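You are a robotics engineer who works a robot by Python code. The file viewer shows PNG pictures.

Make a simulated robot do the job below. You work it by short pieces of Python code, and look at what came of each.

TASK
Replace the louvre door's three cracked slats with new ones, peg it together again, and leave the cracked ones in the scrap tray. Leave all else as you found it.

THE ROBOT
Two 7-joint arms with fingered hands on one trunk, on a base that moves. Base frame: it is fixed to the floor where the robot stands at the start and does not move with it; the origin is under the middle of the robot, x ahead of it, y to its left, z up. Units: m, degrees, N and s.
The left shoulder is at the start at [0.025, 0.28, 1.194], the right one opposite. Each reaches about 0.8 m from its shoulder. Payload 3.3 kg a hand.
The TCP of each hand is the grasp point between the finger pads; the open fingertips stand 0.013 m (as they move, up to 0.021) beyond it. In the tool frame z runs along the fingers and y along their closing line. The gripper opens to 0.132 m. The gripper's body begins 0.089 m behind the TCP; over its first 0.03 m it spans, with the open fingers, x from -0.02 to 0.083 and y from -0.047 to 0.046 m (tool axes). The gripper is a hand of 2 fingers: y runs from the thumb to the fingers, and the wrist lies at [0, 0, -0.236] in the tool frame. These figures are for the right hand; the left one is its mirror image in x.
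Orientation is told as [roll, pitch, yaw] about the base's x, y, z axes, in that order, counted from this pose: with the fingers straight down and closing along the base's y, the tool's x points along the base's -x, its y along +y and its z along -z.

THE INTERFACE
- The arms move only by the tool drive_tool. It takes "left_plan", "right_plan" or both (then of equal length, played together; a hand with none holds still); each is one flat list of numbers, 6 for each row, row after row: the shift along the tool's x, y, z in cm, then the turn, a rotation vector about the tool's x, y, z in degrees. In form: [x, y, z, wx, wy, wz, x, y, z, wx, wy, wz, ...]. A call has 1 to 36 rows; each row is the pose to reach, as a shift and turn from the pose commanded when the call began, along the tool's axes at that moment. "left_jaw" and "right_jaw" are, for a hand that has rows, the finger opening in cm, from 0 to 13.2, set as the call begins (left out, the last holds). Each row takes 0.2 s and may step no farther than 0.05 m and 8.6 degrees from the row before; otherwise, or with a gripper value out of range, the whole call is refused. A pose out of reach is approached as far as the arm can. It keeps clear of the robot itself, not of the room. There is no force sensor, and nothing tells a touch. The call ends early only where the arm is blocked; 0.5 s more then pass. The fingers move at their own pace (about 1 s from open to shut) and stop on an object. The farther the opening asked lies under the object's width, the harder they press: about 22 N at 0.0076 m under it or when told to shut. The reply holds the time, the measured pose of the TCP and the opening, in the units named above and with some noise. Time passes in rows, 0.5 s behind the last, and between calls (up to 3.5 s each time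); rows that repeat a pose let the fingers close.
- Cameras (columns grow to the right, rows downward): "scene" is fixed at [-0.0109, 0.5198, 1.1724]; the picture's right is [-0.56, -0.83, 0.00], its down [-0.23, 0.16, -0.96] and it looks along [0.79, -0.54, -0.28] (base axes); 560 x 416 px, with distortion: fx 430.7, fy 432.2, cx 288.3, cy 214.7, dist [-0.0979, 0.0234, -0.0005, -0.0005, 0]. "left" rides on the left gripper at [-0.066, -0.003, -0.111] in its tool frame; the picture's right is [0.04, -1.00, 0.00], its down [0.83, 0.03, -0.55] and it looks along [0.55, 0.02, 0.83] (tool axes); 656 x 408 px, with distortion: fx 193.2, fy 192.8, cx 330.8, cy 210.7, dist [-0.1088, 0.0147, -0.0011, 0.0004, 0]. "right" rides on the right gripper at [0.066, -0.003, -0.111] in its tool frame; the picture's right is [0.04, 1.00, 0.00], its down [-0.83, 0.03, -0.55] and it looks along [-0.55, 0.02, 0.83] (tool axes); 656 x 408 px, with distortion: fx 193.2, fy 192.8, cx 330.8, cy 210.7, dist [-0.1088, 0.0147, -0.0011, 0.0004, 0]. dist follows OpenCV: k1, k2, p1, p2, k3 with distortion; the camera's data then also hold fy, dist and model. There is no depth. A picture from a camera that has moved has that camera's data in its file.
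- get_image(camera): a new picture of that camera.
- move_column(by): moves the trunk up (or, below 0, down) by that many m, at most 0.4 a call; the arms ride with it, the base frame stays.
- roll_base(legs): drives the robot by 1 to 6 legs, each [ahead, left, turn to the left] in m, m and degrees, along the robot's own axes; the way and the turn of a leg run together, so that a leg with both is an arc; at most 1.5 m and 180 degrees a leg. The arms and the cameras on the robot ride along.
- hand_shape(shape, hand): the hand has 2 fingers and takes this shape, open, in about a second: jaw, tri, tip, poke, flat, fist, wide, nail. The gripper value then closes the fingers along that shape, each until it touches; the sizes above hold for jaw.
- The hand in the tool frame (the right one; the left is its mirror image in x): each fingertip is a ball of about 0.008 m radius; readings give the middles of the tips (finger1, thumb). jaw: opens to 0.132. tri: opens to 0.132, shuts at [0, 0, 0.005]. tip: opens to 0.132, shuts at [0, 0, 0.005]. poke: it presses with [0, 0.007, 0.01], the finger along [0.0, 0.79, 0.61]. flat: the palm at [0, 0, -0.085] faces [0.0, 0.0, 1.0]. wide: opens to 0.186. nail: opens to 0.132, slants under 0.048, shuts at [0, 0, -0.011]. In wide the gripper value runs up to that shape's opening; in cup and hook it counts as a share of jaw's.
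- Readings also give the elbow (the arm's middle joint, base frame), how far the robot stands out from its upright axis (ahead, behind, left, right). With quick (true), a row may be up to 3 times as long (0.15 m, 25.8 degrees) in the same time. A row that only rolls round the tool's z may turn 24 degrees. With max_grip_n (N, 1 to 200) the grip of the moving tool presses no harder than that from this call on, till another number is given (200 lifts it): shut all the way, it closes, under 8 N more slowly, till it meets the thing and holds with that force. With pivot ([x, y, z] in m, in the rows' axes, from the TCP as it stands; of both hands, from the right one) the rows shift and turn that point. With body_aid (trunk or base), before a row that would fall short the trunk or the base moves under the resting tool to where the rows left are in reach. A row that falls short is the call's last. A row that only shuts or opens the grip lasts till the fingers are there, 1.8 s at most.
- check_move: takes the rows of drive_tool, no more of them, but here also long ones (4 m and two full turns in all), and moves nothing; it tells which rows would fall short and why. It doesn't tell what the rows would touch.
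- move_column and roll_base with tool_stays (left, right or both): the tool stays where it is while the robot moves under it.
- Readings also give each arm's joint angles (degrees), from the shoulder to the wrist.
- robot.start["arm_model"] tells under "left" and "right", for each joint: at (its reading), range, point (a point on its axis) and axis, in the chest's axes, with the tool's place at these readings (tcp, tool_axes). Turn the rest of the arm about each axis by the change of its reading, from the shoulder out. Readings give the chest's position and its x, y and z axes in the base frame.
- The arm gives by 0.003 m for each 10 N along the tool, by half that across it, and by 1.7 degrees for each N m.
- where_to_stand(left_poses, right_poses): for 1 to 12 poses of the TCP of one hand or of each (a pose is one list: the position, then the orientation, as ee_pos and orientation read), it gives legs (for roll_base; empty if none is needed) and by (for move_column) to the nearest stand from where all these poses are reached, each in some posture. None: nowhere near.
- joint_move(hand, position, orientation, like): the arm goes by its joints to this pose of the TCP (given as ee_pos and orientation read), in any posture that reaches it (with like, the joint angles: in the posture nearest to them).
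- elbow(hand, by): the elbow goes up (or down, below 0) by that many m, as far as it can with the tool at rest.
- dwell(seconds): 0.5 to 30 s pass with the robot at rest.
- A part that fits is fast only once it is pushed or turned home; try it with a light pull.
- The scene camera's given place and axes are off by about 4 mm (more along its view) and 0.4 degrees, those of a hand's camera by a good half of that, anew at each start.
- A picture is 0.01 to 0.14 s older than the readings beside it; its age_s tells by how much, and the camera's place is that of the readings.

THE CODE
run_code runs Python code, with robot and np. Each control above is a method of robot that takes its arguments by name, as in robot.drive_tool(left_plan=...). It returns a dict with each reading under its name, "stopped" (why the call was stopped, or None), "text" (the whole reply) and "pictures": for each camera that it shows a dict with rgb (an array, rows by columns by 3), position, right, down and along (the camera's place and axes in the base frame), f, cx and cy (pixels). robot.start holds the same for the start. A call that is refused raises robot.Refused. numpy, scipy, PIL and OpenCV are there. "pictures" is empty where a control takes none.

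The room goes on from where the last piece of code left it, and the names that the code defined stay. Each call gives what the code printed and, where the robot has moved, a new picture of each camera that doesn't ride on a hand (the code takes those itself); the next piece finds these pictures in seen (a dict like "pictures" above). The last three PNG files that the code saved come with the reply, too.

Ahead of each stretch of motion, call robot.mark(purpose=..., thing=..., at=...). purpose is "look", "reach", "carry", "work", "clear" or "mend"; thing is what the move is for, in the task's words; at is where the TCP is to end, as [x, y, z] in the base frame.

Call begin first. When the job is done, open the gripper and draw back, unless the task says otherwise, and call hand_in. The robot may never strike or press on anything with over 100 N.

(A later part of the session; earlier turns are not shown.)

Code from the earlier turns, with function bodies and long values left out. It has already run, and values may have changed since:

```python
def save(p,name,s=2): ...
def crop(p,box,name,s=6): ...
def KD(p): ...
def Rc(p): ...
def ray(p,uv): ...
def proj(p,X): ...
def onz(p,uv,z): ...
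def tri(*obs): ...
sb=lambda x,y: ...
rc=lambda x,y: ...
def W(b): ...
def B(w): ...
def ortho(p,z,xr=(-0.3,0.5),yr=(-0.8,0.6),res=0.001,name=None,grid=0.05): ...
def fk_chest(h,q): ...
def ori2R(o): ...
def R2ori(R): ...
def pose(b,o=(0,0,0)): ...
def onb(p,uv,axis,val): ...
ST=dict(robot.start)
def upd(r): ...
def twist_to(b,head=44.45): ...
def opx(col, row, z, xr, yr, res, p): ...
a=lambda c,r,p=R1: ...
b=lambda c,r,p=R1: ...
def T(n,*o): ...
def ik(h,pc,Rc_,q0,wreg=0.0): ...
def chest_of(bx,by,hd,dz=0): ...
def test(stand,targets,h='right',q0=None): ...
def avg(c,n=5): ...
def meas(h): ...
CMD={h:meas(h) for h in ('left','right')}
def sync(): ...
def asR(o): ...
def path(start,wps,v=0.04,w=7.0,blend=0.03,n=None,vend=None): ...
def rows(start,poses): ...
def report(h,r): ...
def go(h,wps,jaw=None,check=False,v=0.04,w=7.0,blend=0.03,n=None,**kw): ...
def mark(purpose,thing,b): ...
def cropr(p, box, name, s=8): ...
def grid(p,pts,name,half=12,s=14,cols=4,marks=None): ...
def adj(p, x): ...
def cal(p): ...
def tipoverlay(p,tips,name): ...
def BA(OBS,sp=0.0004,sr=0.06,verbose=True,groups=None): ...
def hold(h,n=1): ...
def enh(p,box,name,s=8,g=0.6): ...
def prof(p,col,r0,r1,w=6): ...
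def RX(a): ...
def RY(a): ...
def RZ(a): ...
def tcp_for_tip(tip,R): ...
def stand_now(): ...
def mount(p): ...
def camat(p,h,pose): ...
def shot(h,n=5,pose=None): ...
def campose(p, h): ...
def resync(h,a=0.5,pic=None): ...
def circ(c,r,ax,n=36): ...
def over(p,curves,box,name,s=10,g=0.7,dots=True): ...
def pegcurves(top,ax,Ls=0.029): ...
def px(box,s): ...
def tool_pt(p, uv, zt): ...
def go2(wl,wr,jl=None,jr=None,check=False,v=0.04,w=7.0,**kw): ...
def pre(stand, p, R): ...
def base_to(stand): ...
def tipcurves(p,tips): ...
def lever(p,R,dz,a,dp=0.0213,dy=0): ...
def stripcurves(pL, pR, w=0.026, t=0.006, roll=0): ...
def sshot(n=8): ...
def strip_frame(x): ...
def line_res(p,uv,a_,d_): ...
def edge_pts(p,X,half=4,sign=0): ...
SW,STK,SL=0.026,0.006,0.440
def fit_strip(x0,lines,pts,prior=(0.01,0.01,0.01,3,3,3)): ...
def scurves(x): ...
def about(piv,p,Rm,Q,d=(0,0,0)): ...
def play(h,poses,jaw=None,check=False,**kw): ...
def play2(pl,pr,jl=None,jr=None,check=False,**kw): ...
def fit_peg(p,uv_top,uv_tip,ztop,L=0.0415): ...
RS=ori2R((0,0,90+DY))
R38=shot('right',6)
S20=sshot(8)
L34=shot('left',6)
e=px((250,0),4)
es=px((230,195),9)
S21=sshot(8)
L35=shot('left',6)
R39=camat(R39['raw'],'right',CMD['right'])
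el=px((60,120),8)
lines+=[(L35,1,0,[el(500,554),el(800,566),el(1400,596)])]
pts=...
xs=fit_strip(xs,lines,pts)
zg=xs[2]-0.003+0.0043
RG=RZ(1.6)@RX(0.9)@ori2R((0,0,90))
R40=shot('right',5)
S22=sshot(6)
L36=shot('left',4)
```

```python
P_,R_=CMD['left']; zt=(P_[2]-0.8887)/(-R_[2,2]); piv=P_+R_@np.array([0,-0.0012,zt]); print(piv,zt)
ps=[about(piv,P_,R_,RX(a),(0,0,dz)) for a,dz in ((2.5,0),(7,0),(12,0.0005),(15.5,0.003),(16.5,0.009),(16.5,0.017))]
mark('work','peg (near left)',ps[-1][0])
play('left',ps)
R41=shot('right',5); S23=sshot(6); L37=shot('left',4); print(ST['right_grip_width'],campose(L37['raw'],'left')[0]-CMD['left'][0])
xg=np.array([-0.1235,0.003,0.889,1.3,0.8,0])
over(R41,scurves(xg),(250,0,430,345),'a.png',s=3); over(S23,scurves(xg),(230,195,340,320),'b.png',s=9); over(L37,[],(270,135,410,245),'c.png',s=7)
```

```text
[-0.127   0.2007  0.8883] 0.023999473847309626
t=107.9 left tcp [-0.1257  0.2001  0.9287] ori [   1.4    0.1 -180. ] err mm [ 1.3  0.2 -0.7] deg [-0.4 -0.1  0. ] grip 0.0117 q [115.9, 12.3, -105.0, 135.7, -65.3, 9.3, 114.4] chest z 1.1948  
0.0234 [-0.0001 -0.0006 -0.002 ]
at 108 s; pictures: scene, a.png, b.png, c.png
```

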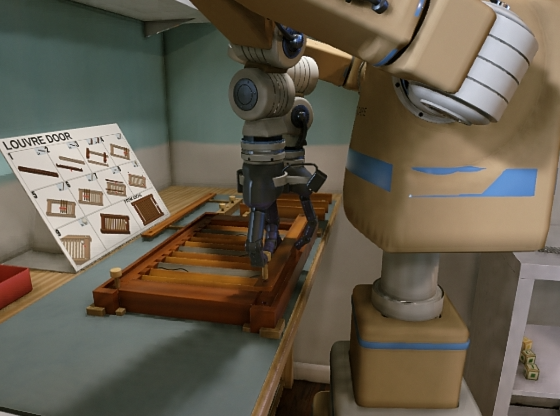

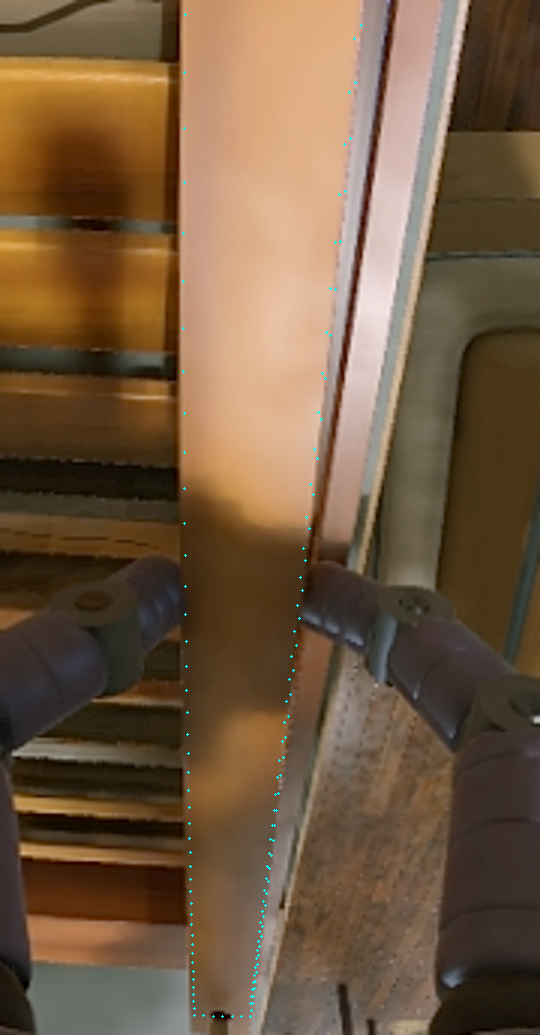

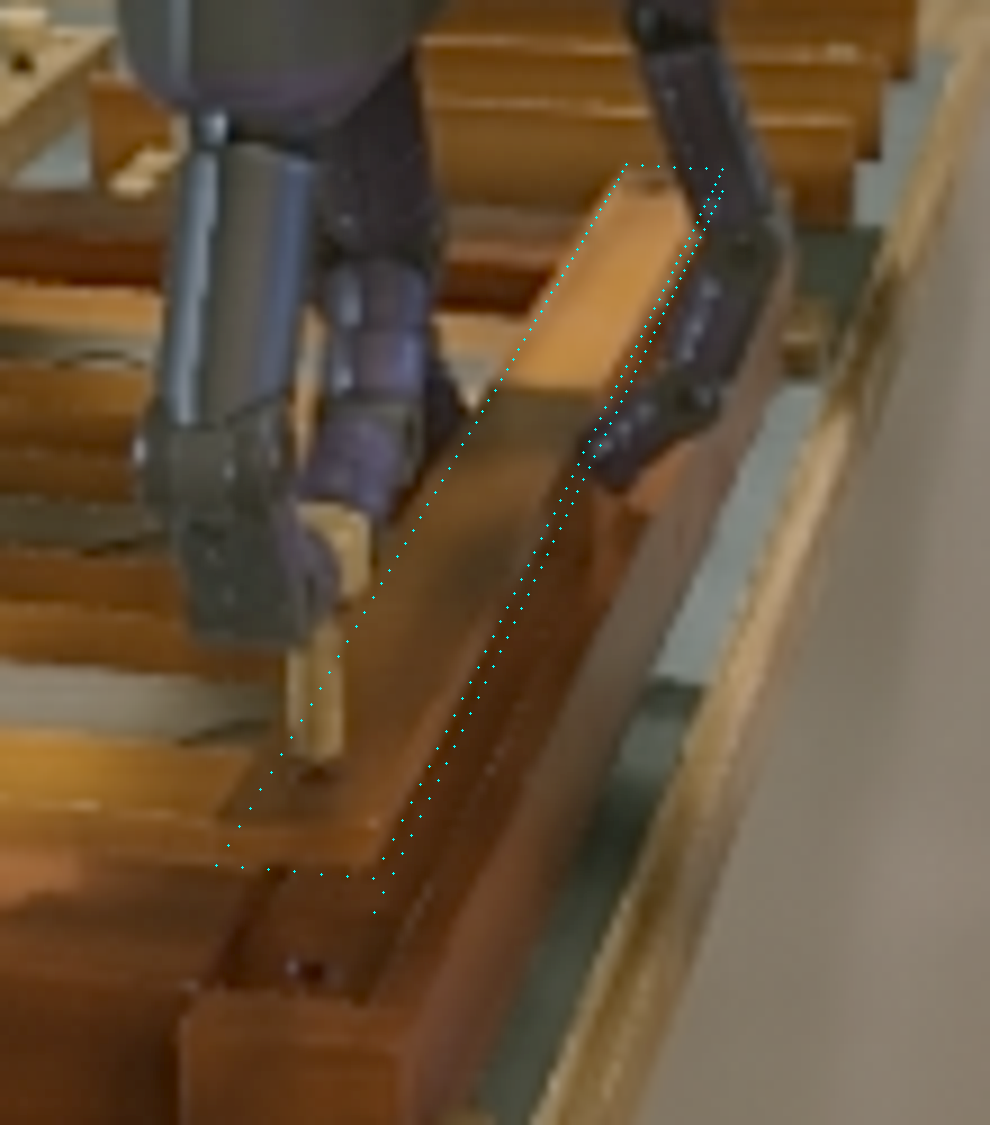

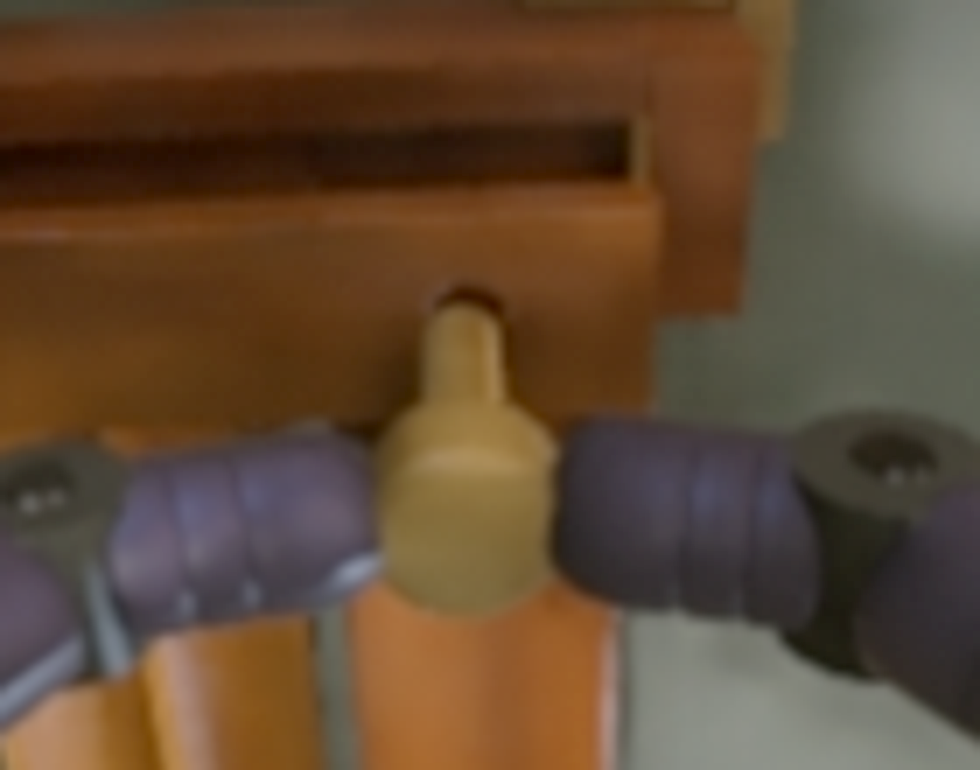

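```python
import inspect
print(CMD)
print(meas('left'),meas('right'))
print(stand_now())
```

```text
{'left': (array([-0.127 ,  0.1999,  0.9294]), array([[ 1.    , -0.    ,  0.    ],
       [-0.    , -0.9998, -0.0175],
       [ 0.    ,  0.0175, -0.9998]])), 'right': (array([-0.1225,  0.0025,  0.8903]), array([[ 0.0279, -0.9996, -0.0004],
       [-0.9995, -0.0279,  0.0157],
       [-0.0157,  0.    , -0.9999]]))}
(array([-0.1257,  0.2001,  0.9287]), array([[ 1.    ,  0.0008,  0.0018],
       [ 0.0009, -0.9997, -0.0244],
       [ 0.0017,  0.0244, -0.9997]])) (array([-0.1221,  0.0032,  0.8905]), array([[ 0.0288, -0.9996, -0.002 ],
       [-0.9995, -0.0288,  0.0104],
       [-0.0105,  0.0017, -0.9999]]))
(np.float64(-0.3513655167665783), np.float64(0.042944657727770494), 8.149999999999999, 0.0023000000000001908)
at 108 s; pictures: none, as the robot has not moved
```

```python
S=sshot(6); Lp=shot('left',4); Rp=shot('right',4)
save(S,'s.png',2); save(Lp,'l.png',2); save(Rp,'r.png',2)
```

```text
at 108 s; pictures: s.png, l.png, r.png
```

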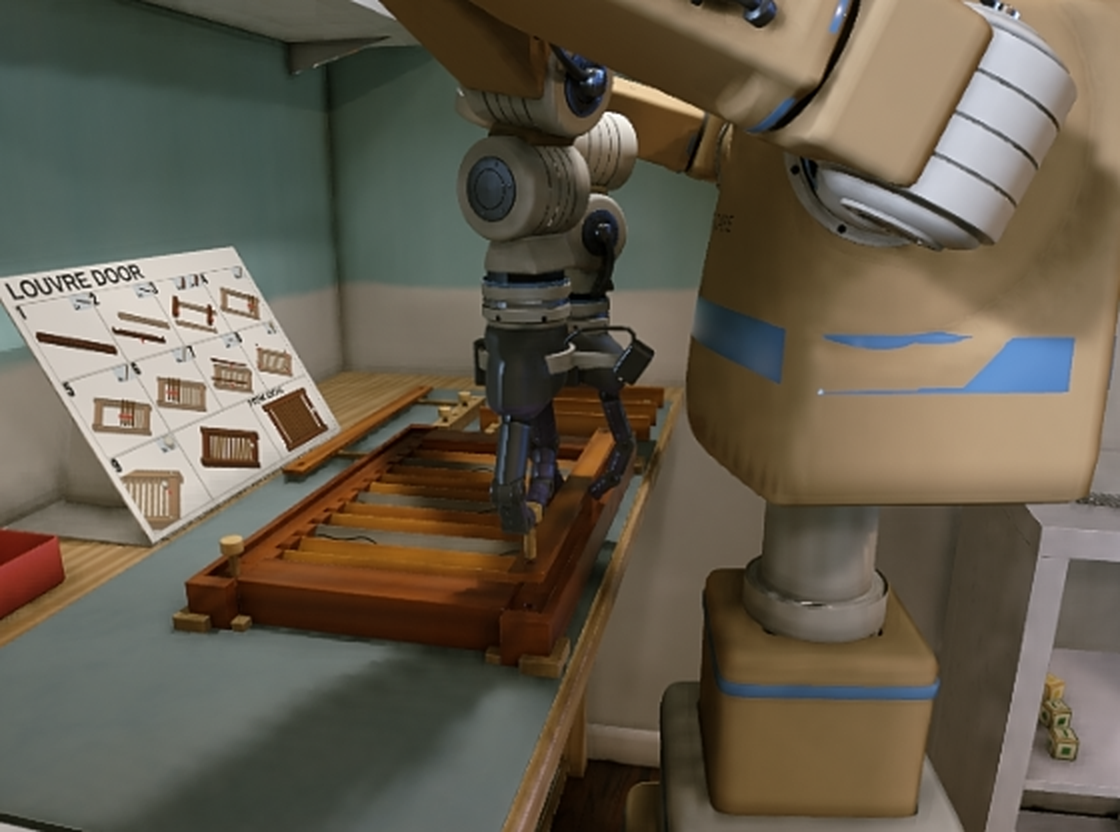

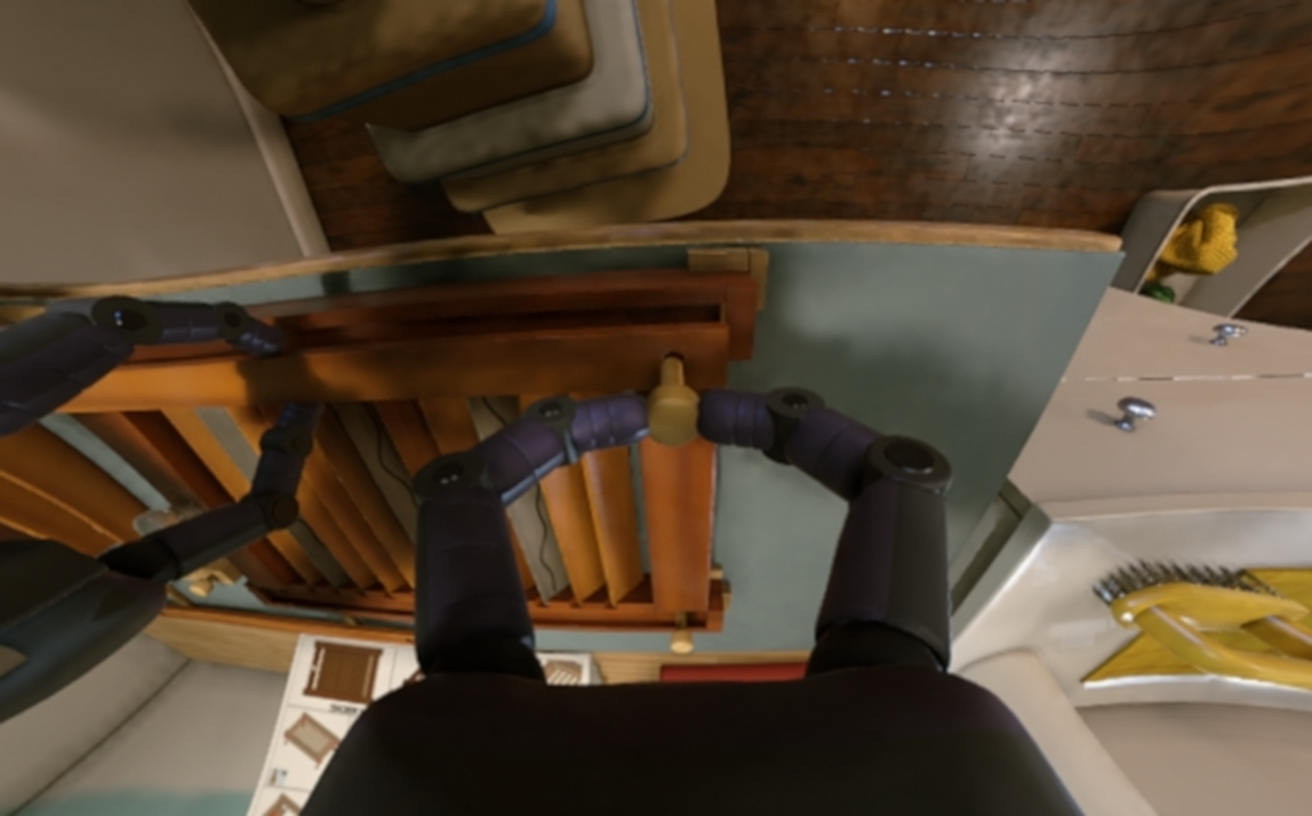

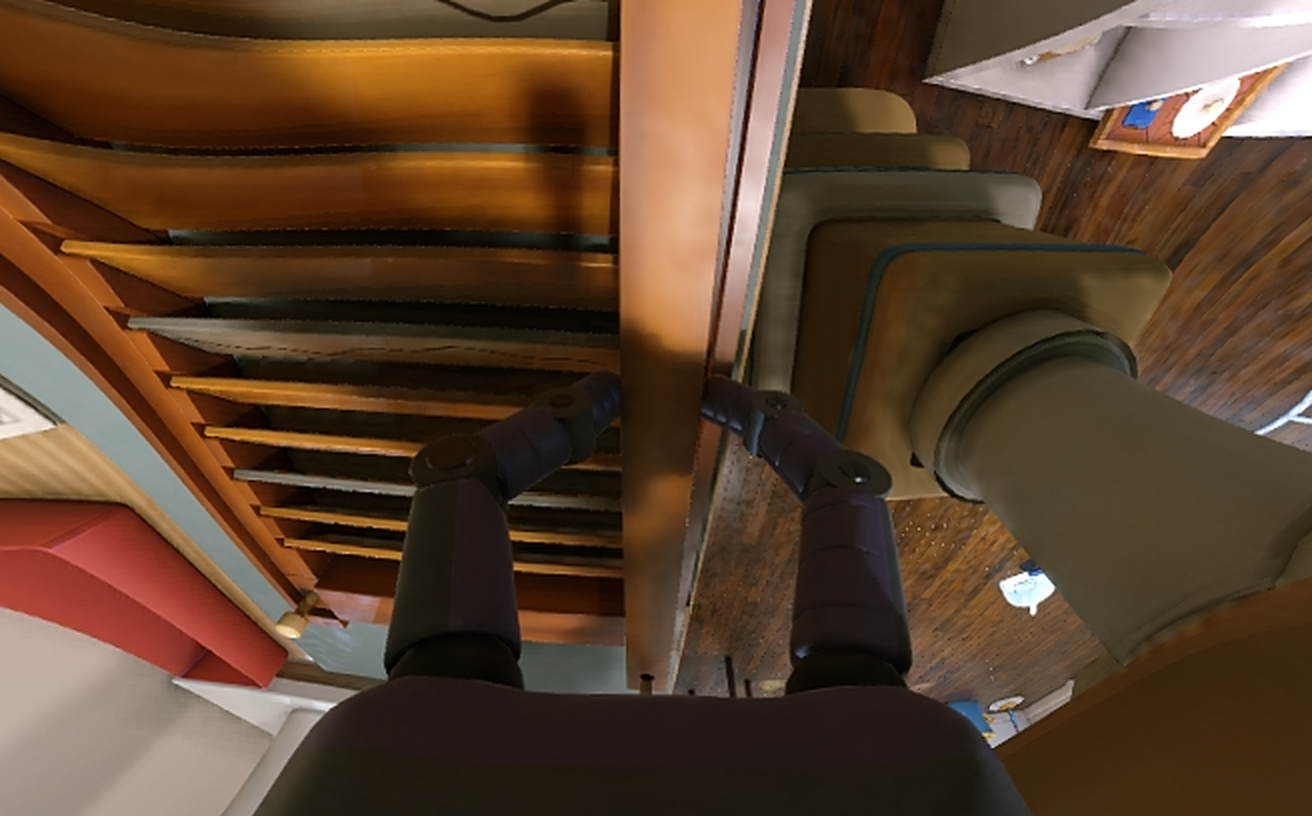

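```python
Rlev=RZ(0.8)@RX(-1.8)@ori2R((0,0,90))
pr=path(CMD['right'],[(np.array([-0.1225,-0.04,0.894]),Rlev),(np.array([-0.085,-0.115,0.93]),Rlev),(np.array([0.165,-0.33,0.93]),Rlev),(np.array([0.186,-0.347,0.868]),Rlev)],v=0.035)
print(len(pr)); 
for p,R in pr: print(np.round(p,4))
n=len(pr)
RLv=CMD['left'][1]
hov=np.array([-0.1275,0.2015,0.9045])
k=7
pl=[CMD['left']]*k+path(CMD['left'],[(hov,RLv)],n=n-k)
print(len(pl))
print(play2(pl,pr,check=True))
```

```text
17
[-0.1225 -0.0147  0.8918]
[-0.1191 -0.042   0.8969]
[-0.106  -0.073   0.9098]
[-0.0913 -0.1011  0.9229]
[-0.071  -0.1265  0.9295]
[-0.0453 -0.1492  0.93  ]
[-0.0191 -0.1716  0.93  ]
[ 0.007  -0.1941  0.93  ]
[ 0.0332 -0.2166  0.93  ]
[ 0.0593 -0.2391  0.93  ]
[ 0.0855 -0.2616  0.93  ]
[ 0.1117 -0.2841  0.93  ]
[ 0.1378 -0.3066  0.93  ]
[ 0.1609 -0.3264  0.9237]
[ 0.1753 -0.3383  0.8996]
[ 0.1828 -0.3444  0.8775]
[ 0.186 -0.347  0.868]
17
check: every row is in reach
left fingertips at the last pose, as now bent (base frame): [[0.501, 0.207, 0.915], [0.481, 0.228, 0.915]]
right fingertips at the last pose, as now bent (base frame): [[1.087, 0.033, 0.863], [1.113, 0.06, 0.864]]
{'stopped': None, 'text': 'every row is in reach\nleft fingertips at the last pose, as now bent (base frame): [[0.501, 0.207, 0.915], [0.481, 0.228, 0.915]]\nright fingertips at the last pose, as now bent (base frame): [[1.087, 0.033, 0.863], [1.113, 0.06, 0.864]]', 'every row is in reach': '', 'left fingertips at the last pose, as now bent (base frame)': [[0.501, 0.207, 0.915], [0.481, 0.228, 0.915]], 'right fingertips at the last pose, as now bent (base frame)': [[1.087, 0.033, 0.863], [1.113, 0.06, 0.864]], 'pictures': {}}
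at 108 s; pictures: scene
```

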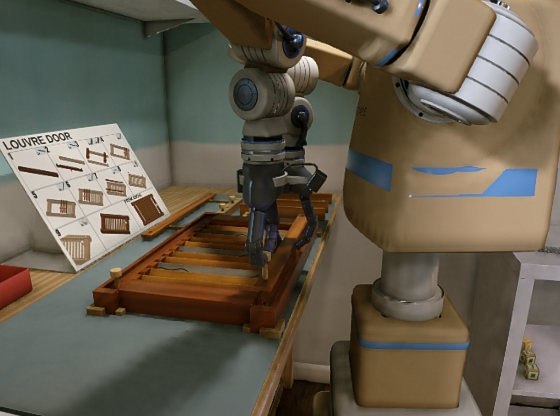

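```python
mark('carry','near strip to the rests',(0.186,-0.347,0.847))
r=play2(pl,pr)
print(r['stopped'], meas('left')[0], meas('right')[0])
L40=shot('left',5); R40=shot('right',5)
save(L40,'l.png',2); save(R40,'r.png',2)
```

```text
t=112.5 left tcp [-0.1281  0.2017  0.9046] ori [   1.3    0.1 -180. ] err mm [-0.6  0.2  0.1] deg [-0.3 -0.1  0. ] grip 0.0117 q [112.4, 11.8, -107.5, 135.6, -65.3, 4.5, 113.7] chest z 1.1914  
t=112.5 right tcp [ 0.1882 -0.3458  0.8676] ori [ 0.   1.8 91.1] err mm [ 2.2  1.2 -0.4] deg [-0.  -0.   0.3] grip 0.0 q [104.7, 35.3, -132.7, 56.9, -66.1, 26.0, -59.7] chest z 1.1914  
None [-0.1281  0.2017  0.9046] [ 0.1882 -0.3458  0.8676]
at 113 s; pictures: scene, l.png, r.png
```

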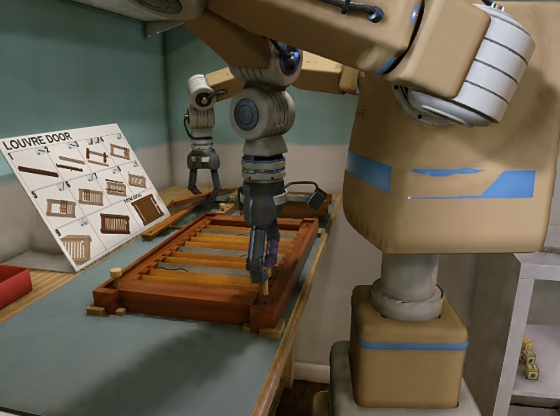

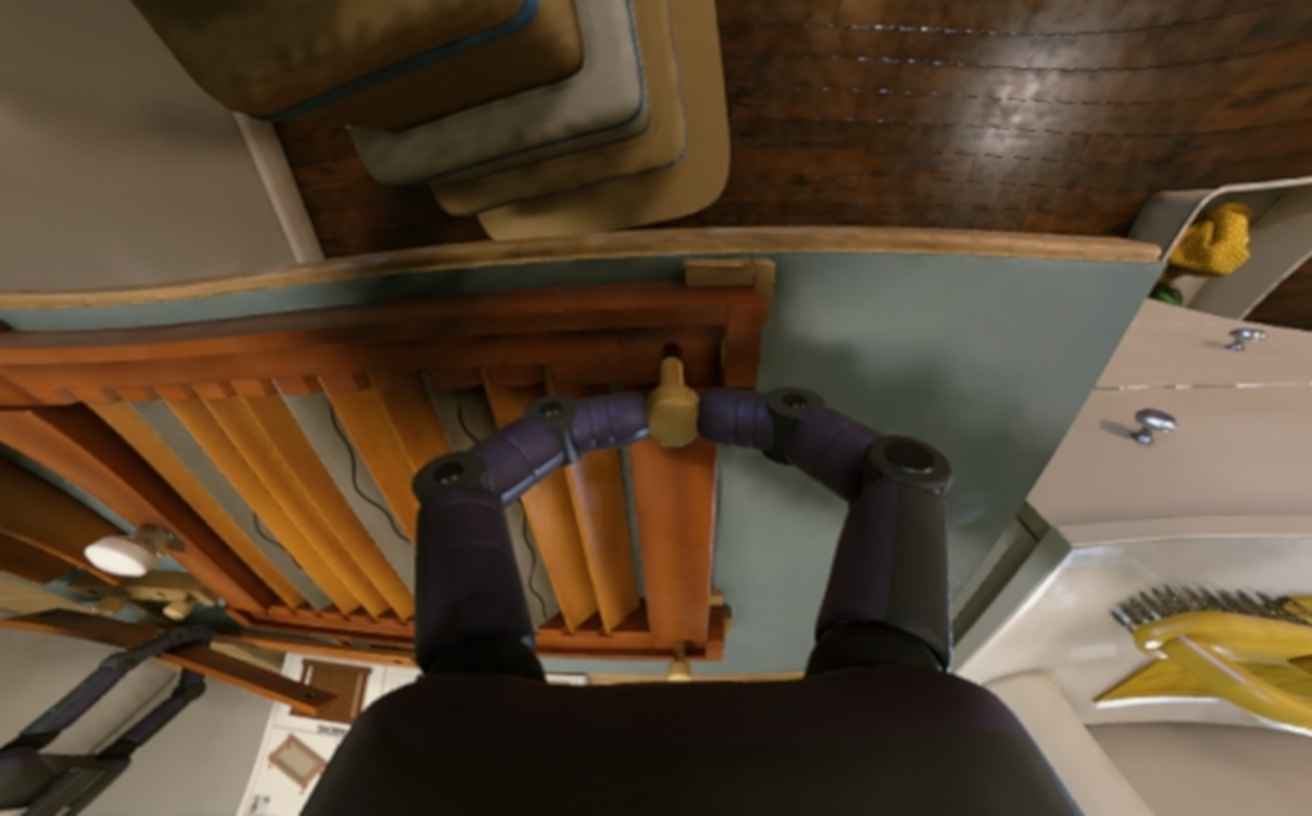

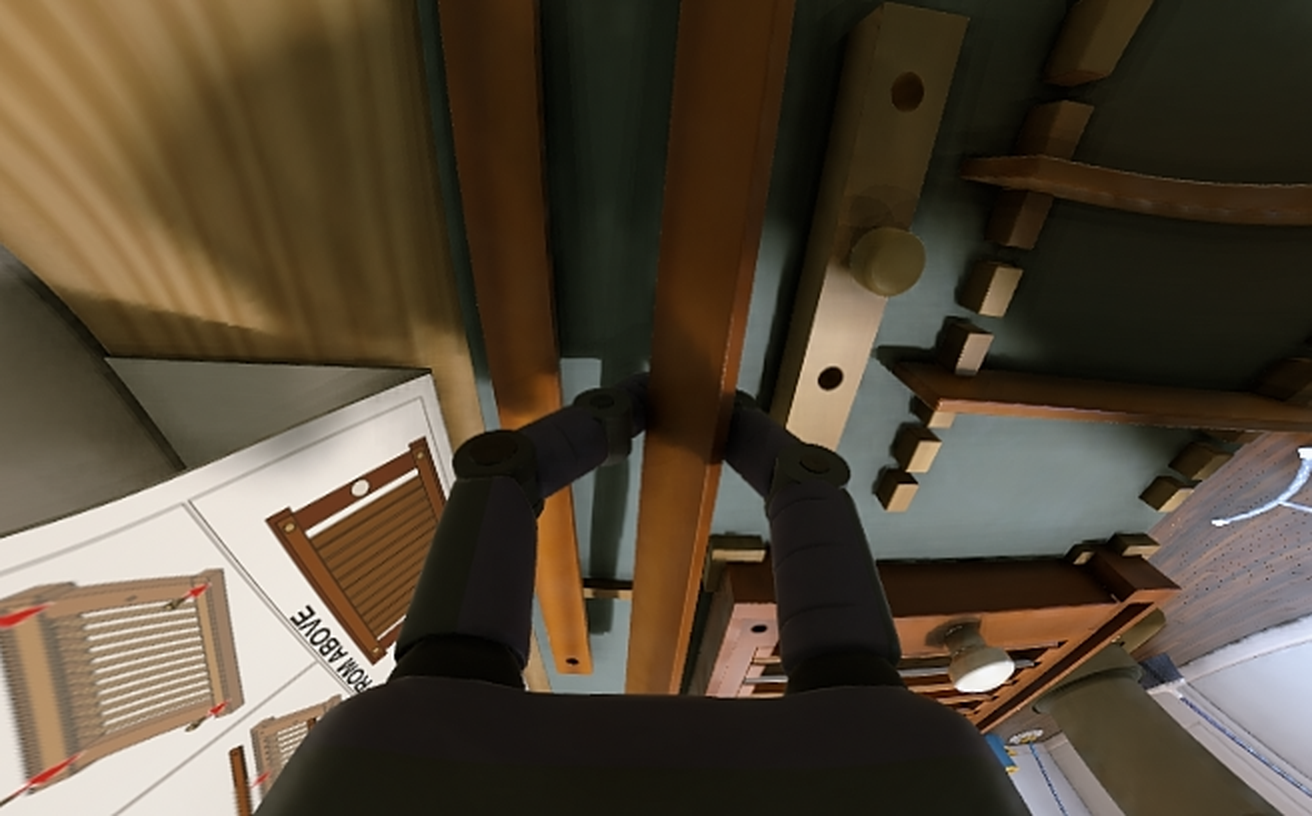

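```python
S40=sshot(8)
print(r['text'])
enh(R40,(270,130,430,290),'r.png',s=7,g=0.5)
enh(L40,(0,280,190,400),'l.png',s=7,g=0.6)
enh(S40,(130,150,290,260),'s.png',s=8,g=0.7)
```

```text
clock: 112.5
left_ee_pos: [0.492, 0.2159, 0.9046]
left_orientation: [1.3, 0.1, -135.5]
left_grip_width: 0.0117
left_shape: nail
left_fingertips: [[-0.0005, 0.0134, -0.0112], [-0.0005, -0.017, -0.0107]]
left_joint angles: [112.4, 11.8, -107.5, 135.6, -65.3, 4.5, 113.7]
left_elbow: [0.3777, 0.3719, 1.2865]
right_ee_pos: [1.1012, 0.0466, 0.8676]
right_orientation: [0.0, 1.8, 135.6]
right_grip_width: 0.0
right_shape: jaw
right_fingertips: [[0.0001, 0.0043, 0.0024], [0.0004, -0.0044, 0.0041]]
right_joint angles: [104.7, 35.3, -132.7, 56.9, -66.1, 26.0, -59.7]
right_elbow: [0.9573, -0.1036, 1.2314]
left joints allow a turn about the tool's z of: [280.0, -60.0]
right joints allow a turn about the tool's z of: [240.0, -120.0]
trunk travel left (down, up): [-0.475, 0.286]
robot x, y, heading: [0.4438, -0.0538, 52.6]
stands out: [0.532, 0.298, 0.384, 0.544]
chest position: [0.454, -0.0484, 1.1914]
chest axes: [[0.6074, 0.7938, -0.0302], [-0.7942, 0.6077, 0.0012], [0.0193, 0.0233, 0.9995]]
at 113 s; pictures: r.png, l.png, s.png
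```

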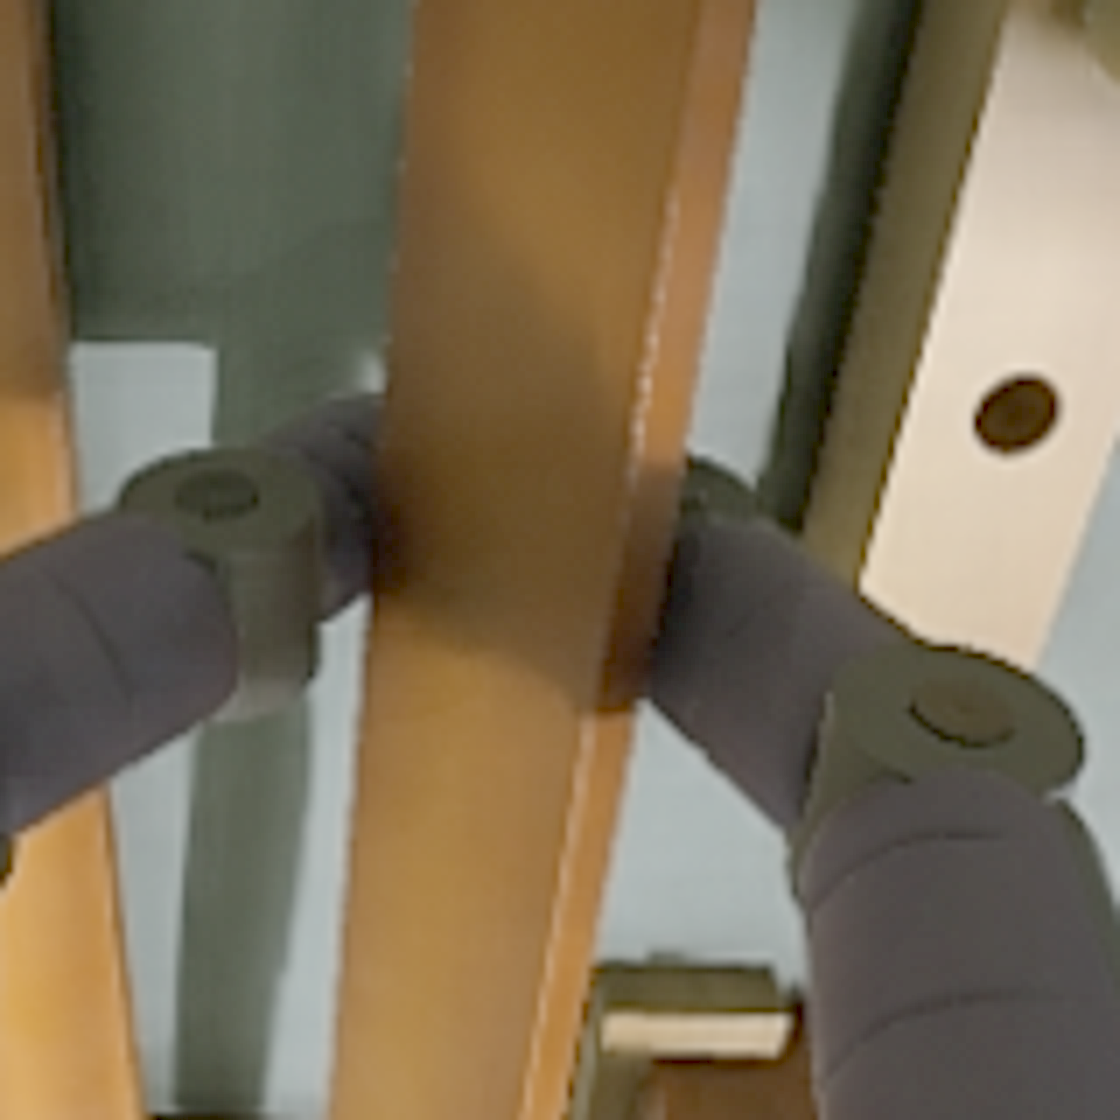

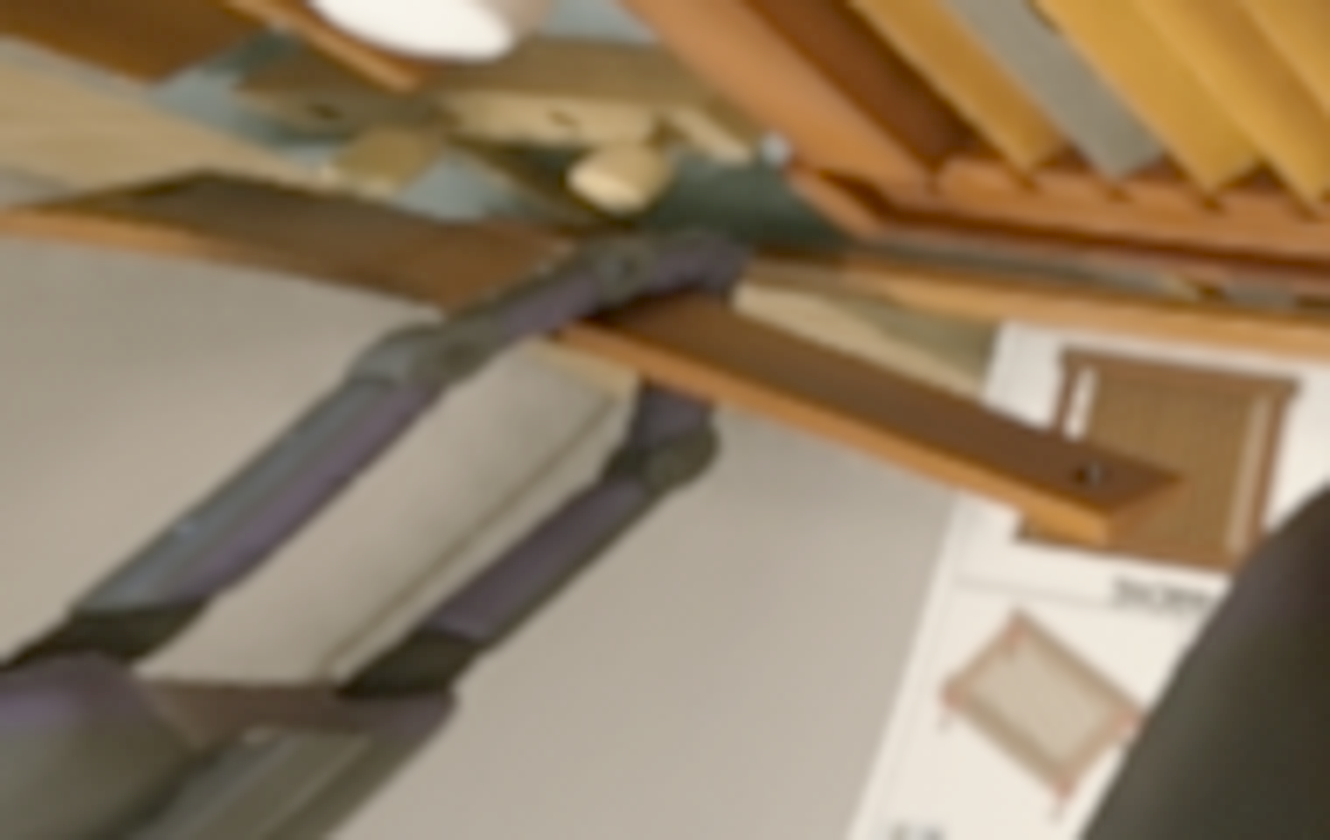

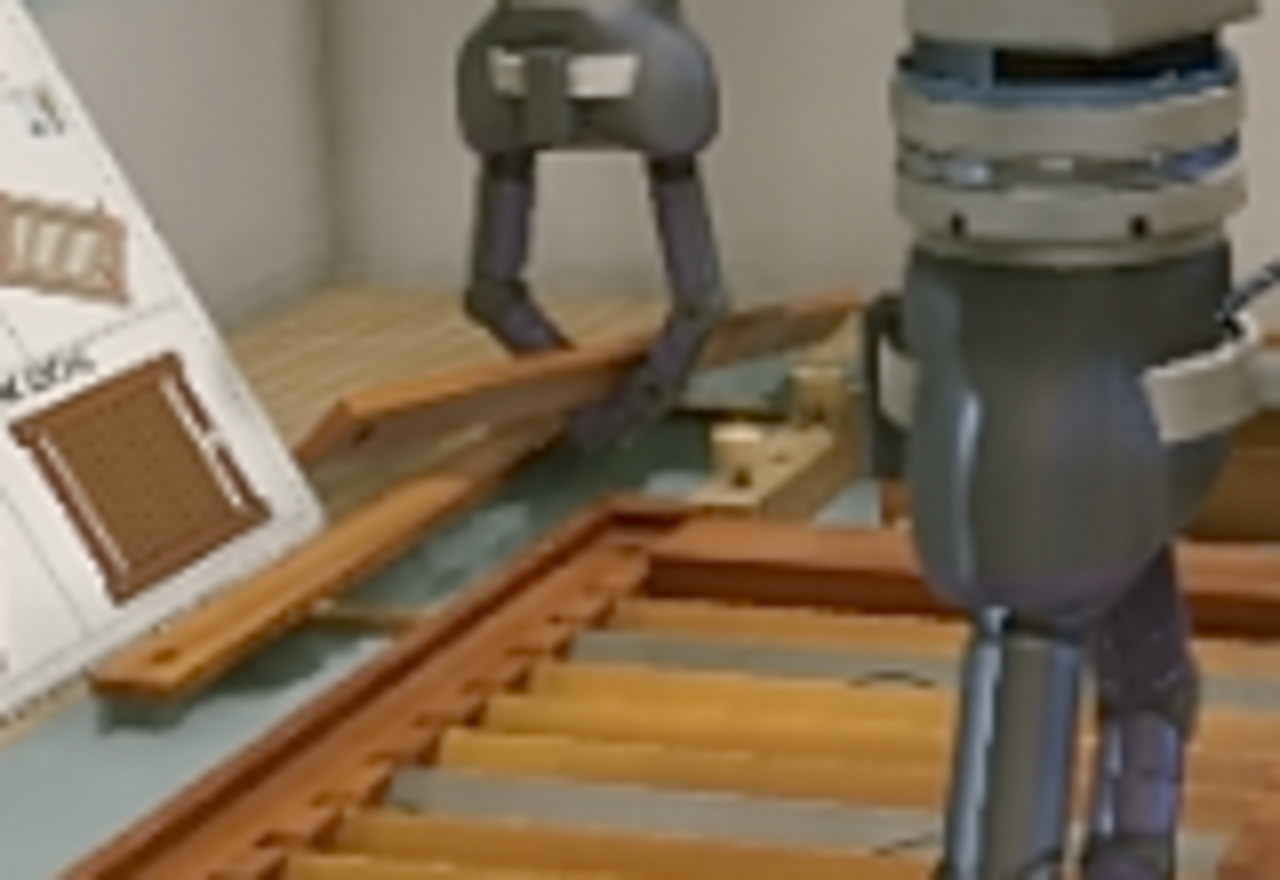

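```python
fs=px((130,150,290,260),8); fl=px((0,280,190,400),7)
print(fs(345,402))
T('left end upper',(S40,fs(342,402)),(L40,fl(1105,540)))
T('left end upper-under',(S40,fs(355,418)),(L40,fl(1108,516)))
T('left end lower-under',(S40,fs(305,467)),(L40,fl(1180,478)))
T('left hole',(S40,fs(360,434)),(L40,fl(1085,472)))
T('right end upper',(S40,fs(860,303)),(L40,fl(-5,218)))
T('right end lower',(S40,fs(815,350)),(L40,fl(205,172)))
enh(L40,(315,160,360,225),'l.png',s=16,g=0.5)
hole=np.array([-0.1275,0.2024,0.8645])
over(L40,[circ(hole,0.0045,np.array([0,0,1.]))],(315,160,360,225),'l2.png',s=16,g=0.45)
```

```text
[172.625 199.75 ]
left end upper [ 0.1821 -0.131   0.9235] [[-0.0, 0.4], [-0.5, 0.6]]
left end upper-under [ 0.1781 -0.1307  0.9189] [[-0.0, 0.5], [-0.5, 0.6]]
left end lower-under [ 0.1956 -0.131   0.9026] [[0.0, 0.6], [-0.5, 0.7]]
left hole [ 0.1898 -0.1565  0.9063] [[-0.0, 0.6], [-0.6, 0.8]]
right end upper [ 0.1674 -0.5729  0.8576] [[-0.0, 0.2], [-0.9, 0.3]]
right end lower [ 0.1878 -0.5733  0.8371] [[0.0, -0.0], [0.0, -0.0]]
at 113 s; pictures: l.png, l2.png
```

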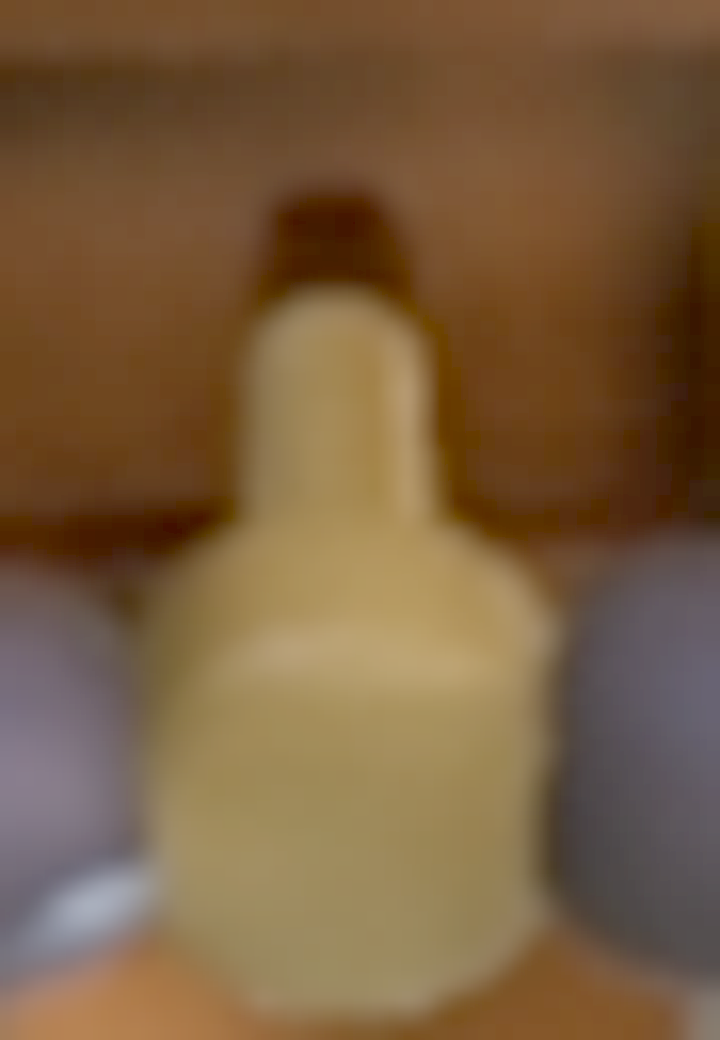

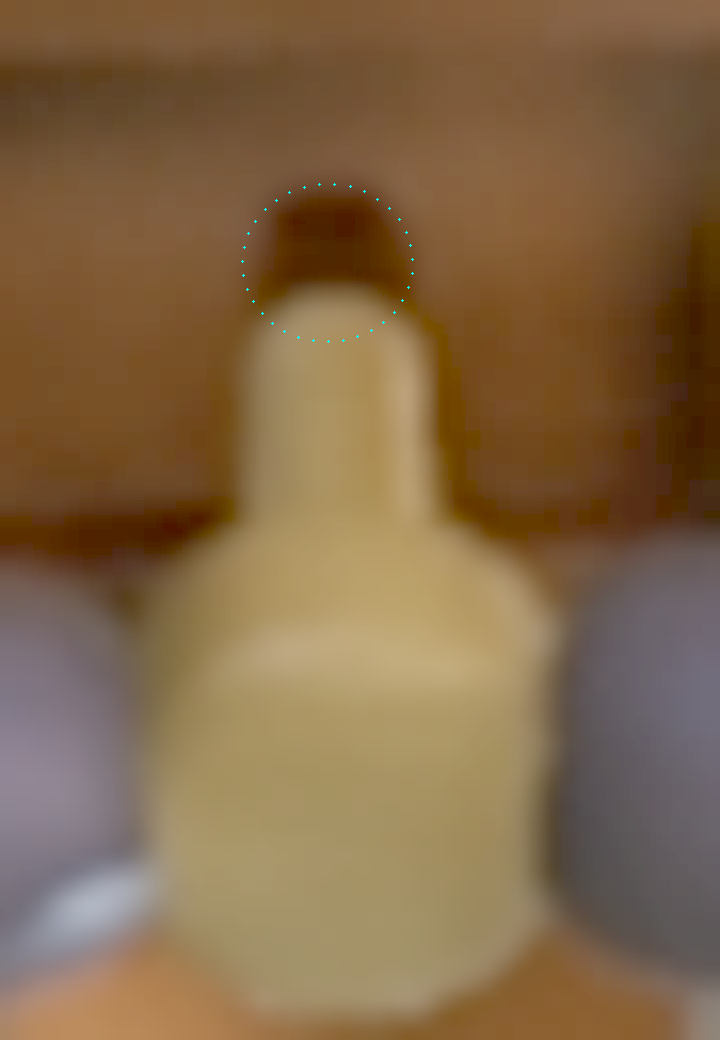

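```python
p,R=CMD['left']
tip=p+R@np.array([0,-0.001,0.0267]); print(tip)
over(L40,[circ(hole,0.0045,np.array([0,0,1.])),circ(tip,0.004,np.array([0,0,1.])),circ(tip+np.array([0,0,0.0415]),0.009,np.array([0,0,1.])),circ(tip+np.array([0,0,0.0295]),0.009,np.array([0,0,1.]))],(315,160,360,230),'l2.png',s=14,g=0.45)
```

```text
[-0.1275  0.202   0.8778]
at 113 s; pictures: l2.png
```

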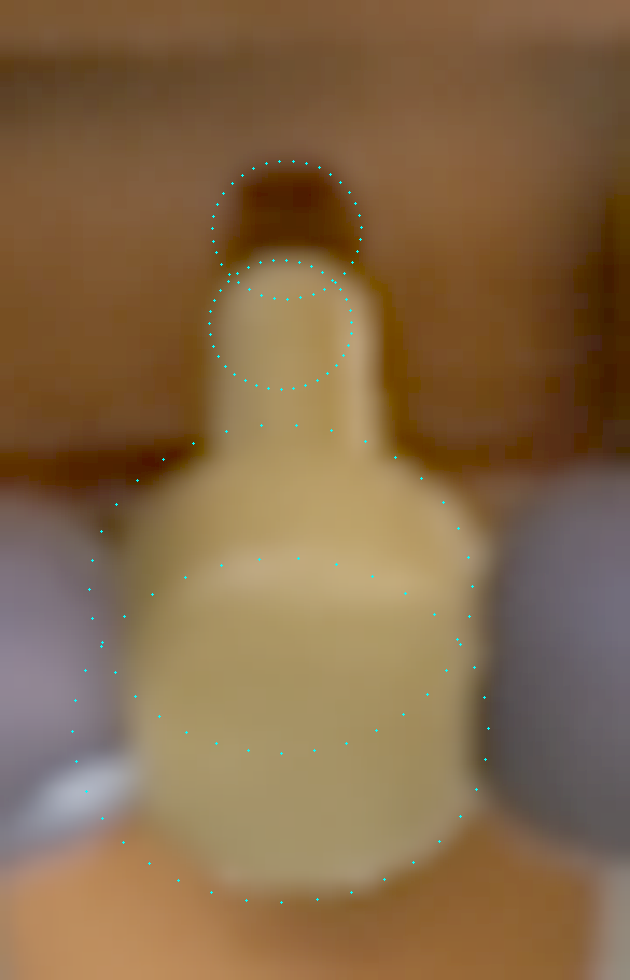

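```python
mark('carry','near strip onto the rests and its peg into the stile hole',(0.190,-0.347,0.848))
pl=path(CMD['left'],[(np.array([-0.127,0.2014,0.893]),RLv),(np.array([-0.127,0.2014,0.8795]),RLv)],n=5)
pr=path(CMD['right'],[(np.array([0.190,-0.347,0.848]),Rlev)],n=5)
r=play2(pl,pr)
L41=shot('left',4); R41=shot('right',4); S41=sshot(6)
enh(L41,(290,150,390,240),'l.png',s=9,g=0.5); save(R41,'r.png',2); enh(S41,(130,150,290,330),'s.png',s=6,g=0.7)
print(r['left_fingertips'],r['right_fingertips'])
```

```text
t=114.0 left tcp [-0.1268  0.2016  0.8826] ori [   1.4    0.1 -180. ] err mm [0.2 0.2 3.1] deg [-0.4 -0.1  0. ] grip 0.0126 q [107.5, 10.7, -111.0, 133.7, -65.1, -1.3, 111.9] chest z 1.1967  
t=114.0 right tcp [ 0.1921 -0.3467  0.8492] ori [ 0.   1.8 91.1] err mm [2.1 0.3 1.2] deg [-0.  -0.   0.3] grip 0.0 q [98.3, 34.2, -127.6, 50.5, -67.0, 23.7, -63.6] chest z 1.1967  
[[0.0009, 0.0132, -0.0115], [0.0001, -0.0155, -0.0124]] [[0.0001, 0.0043, 0.0024], [0.0004, -0.0044, 0.0041]]
at 114 s; pictures: scene, l.png, r.png, s.png
```

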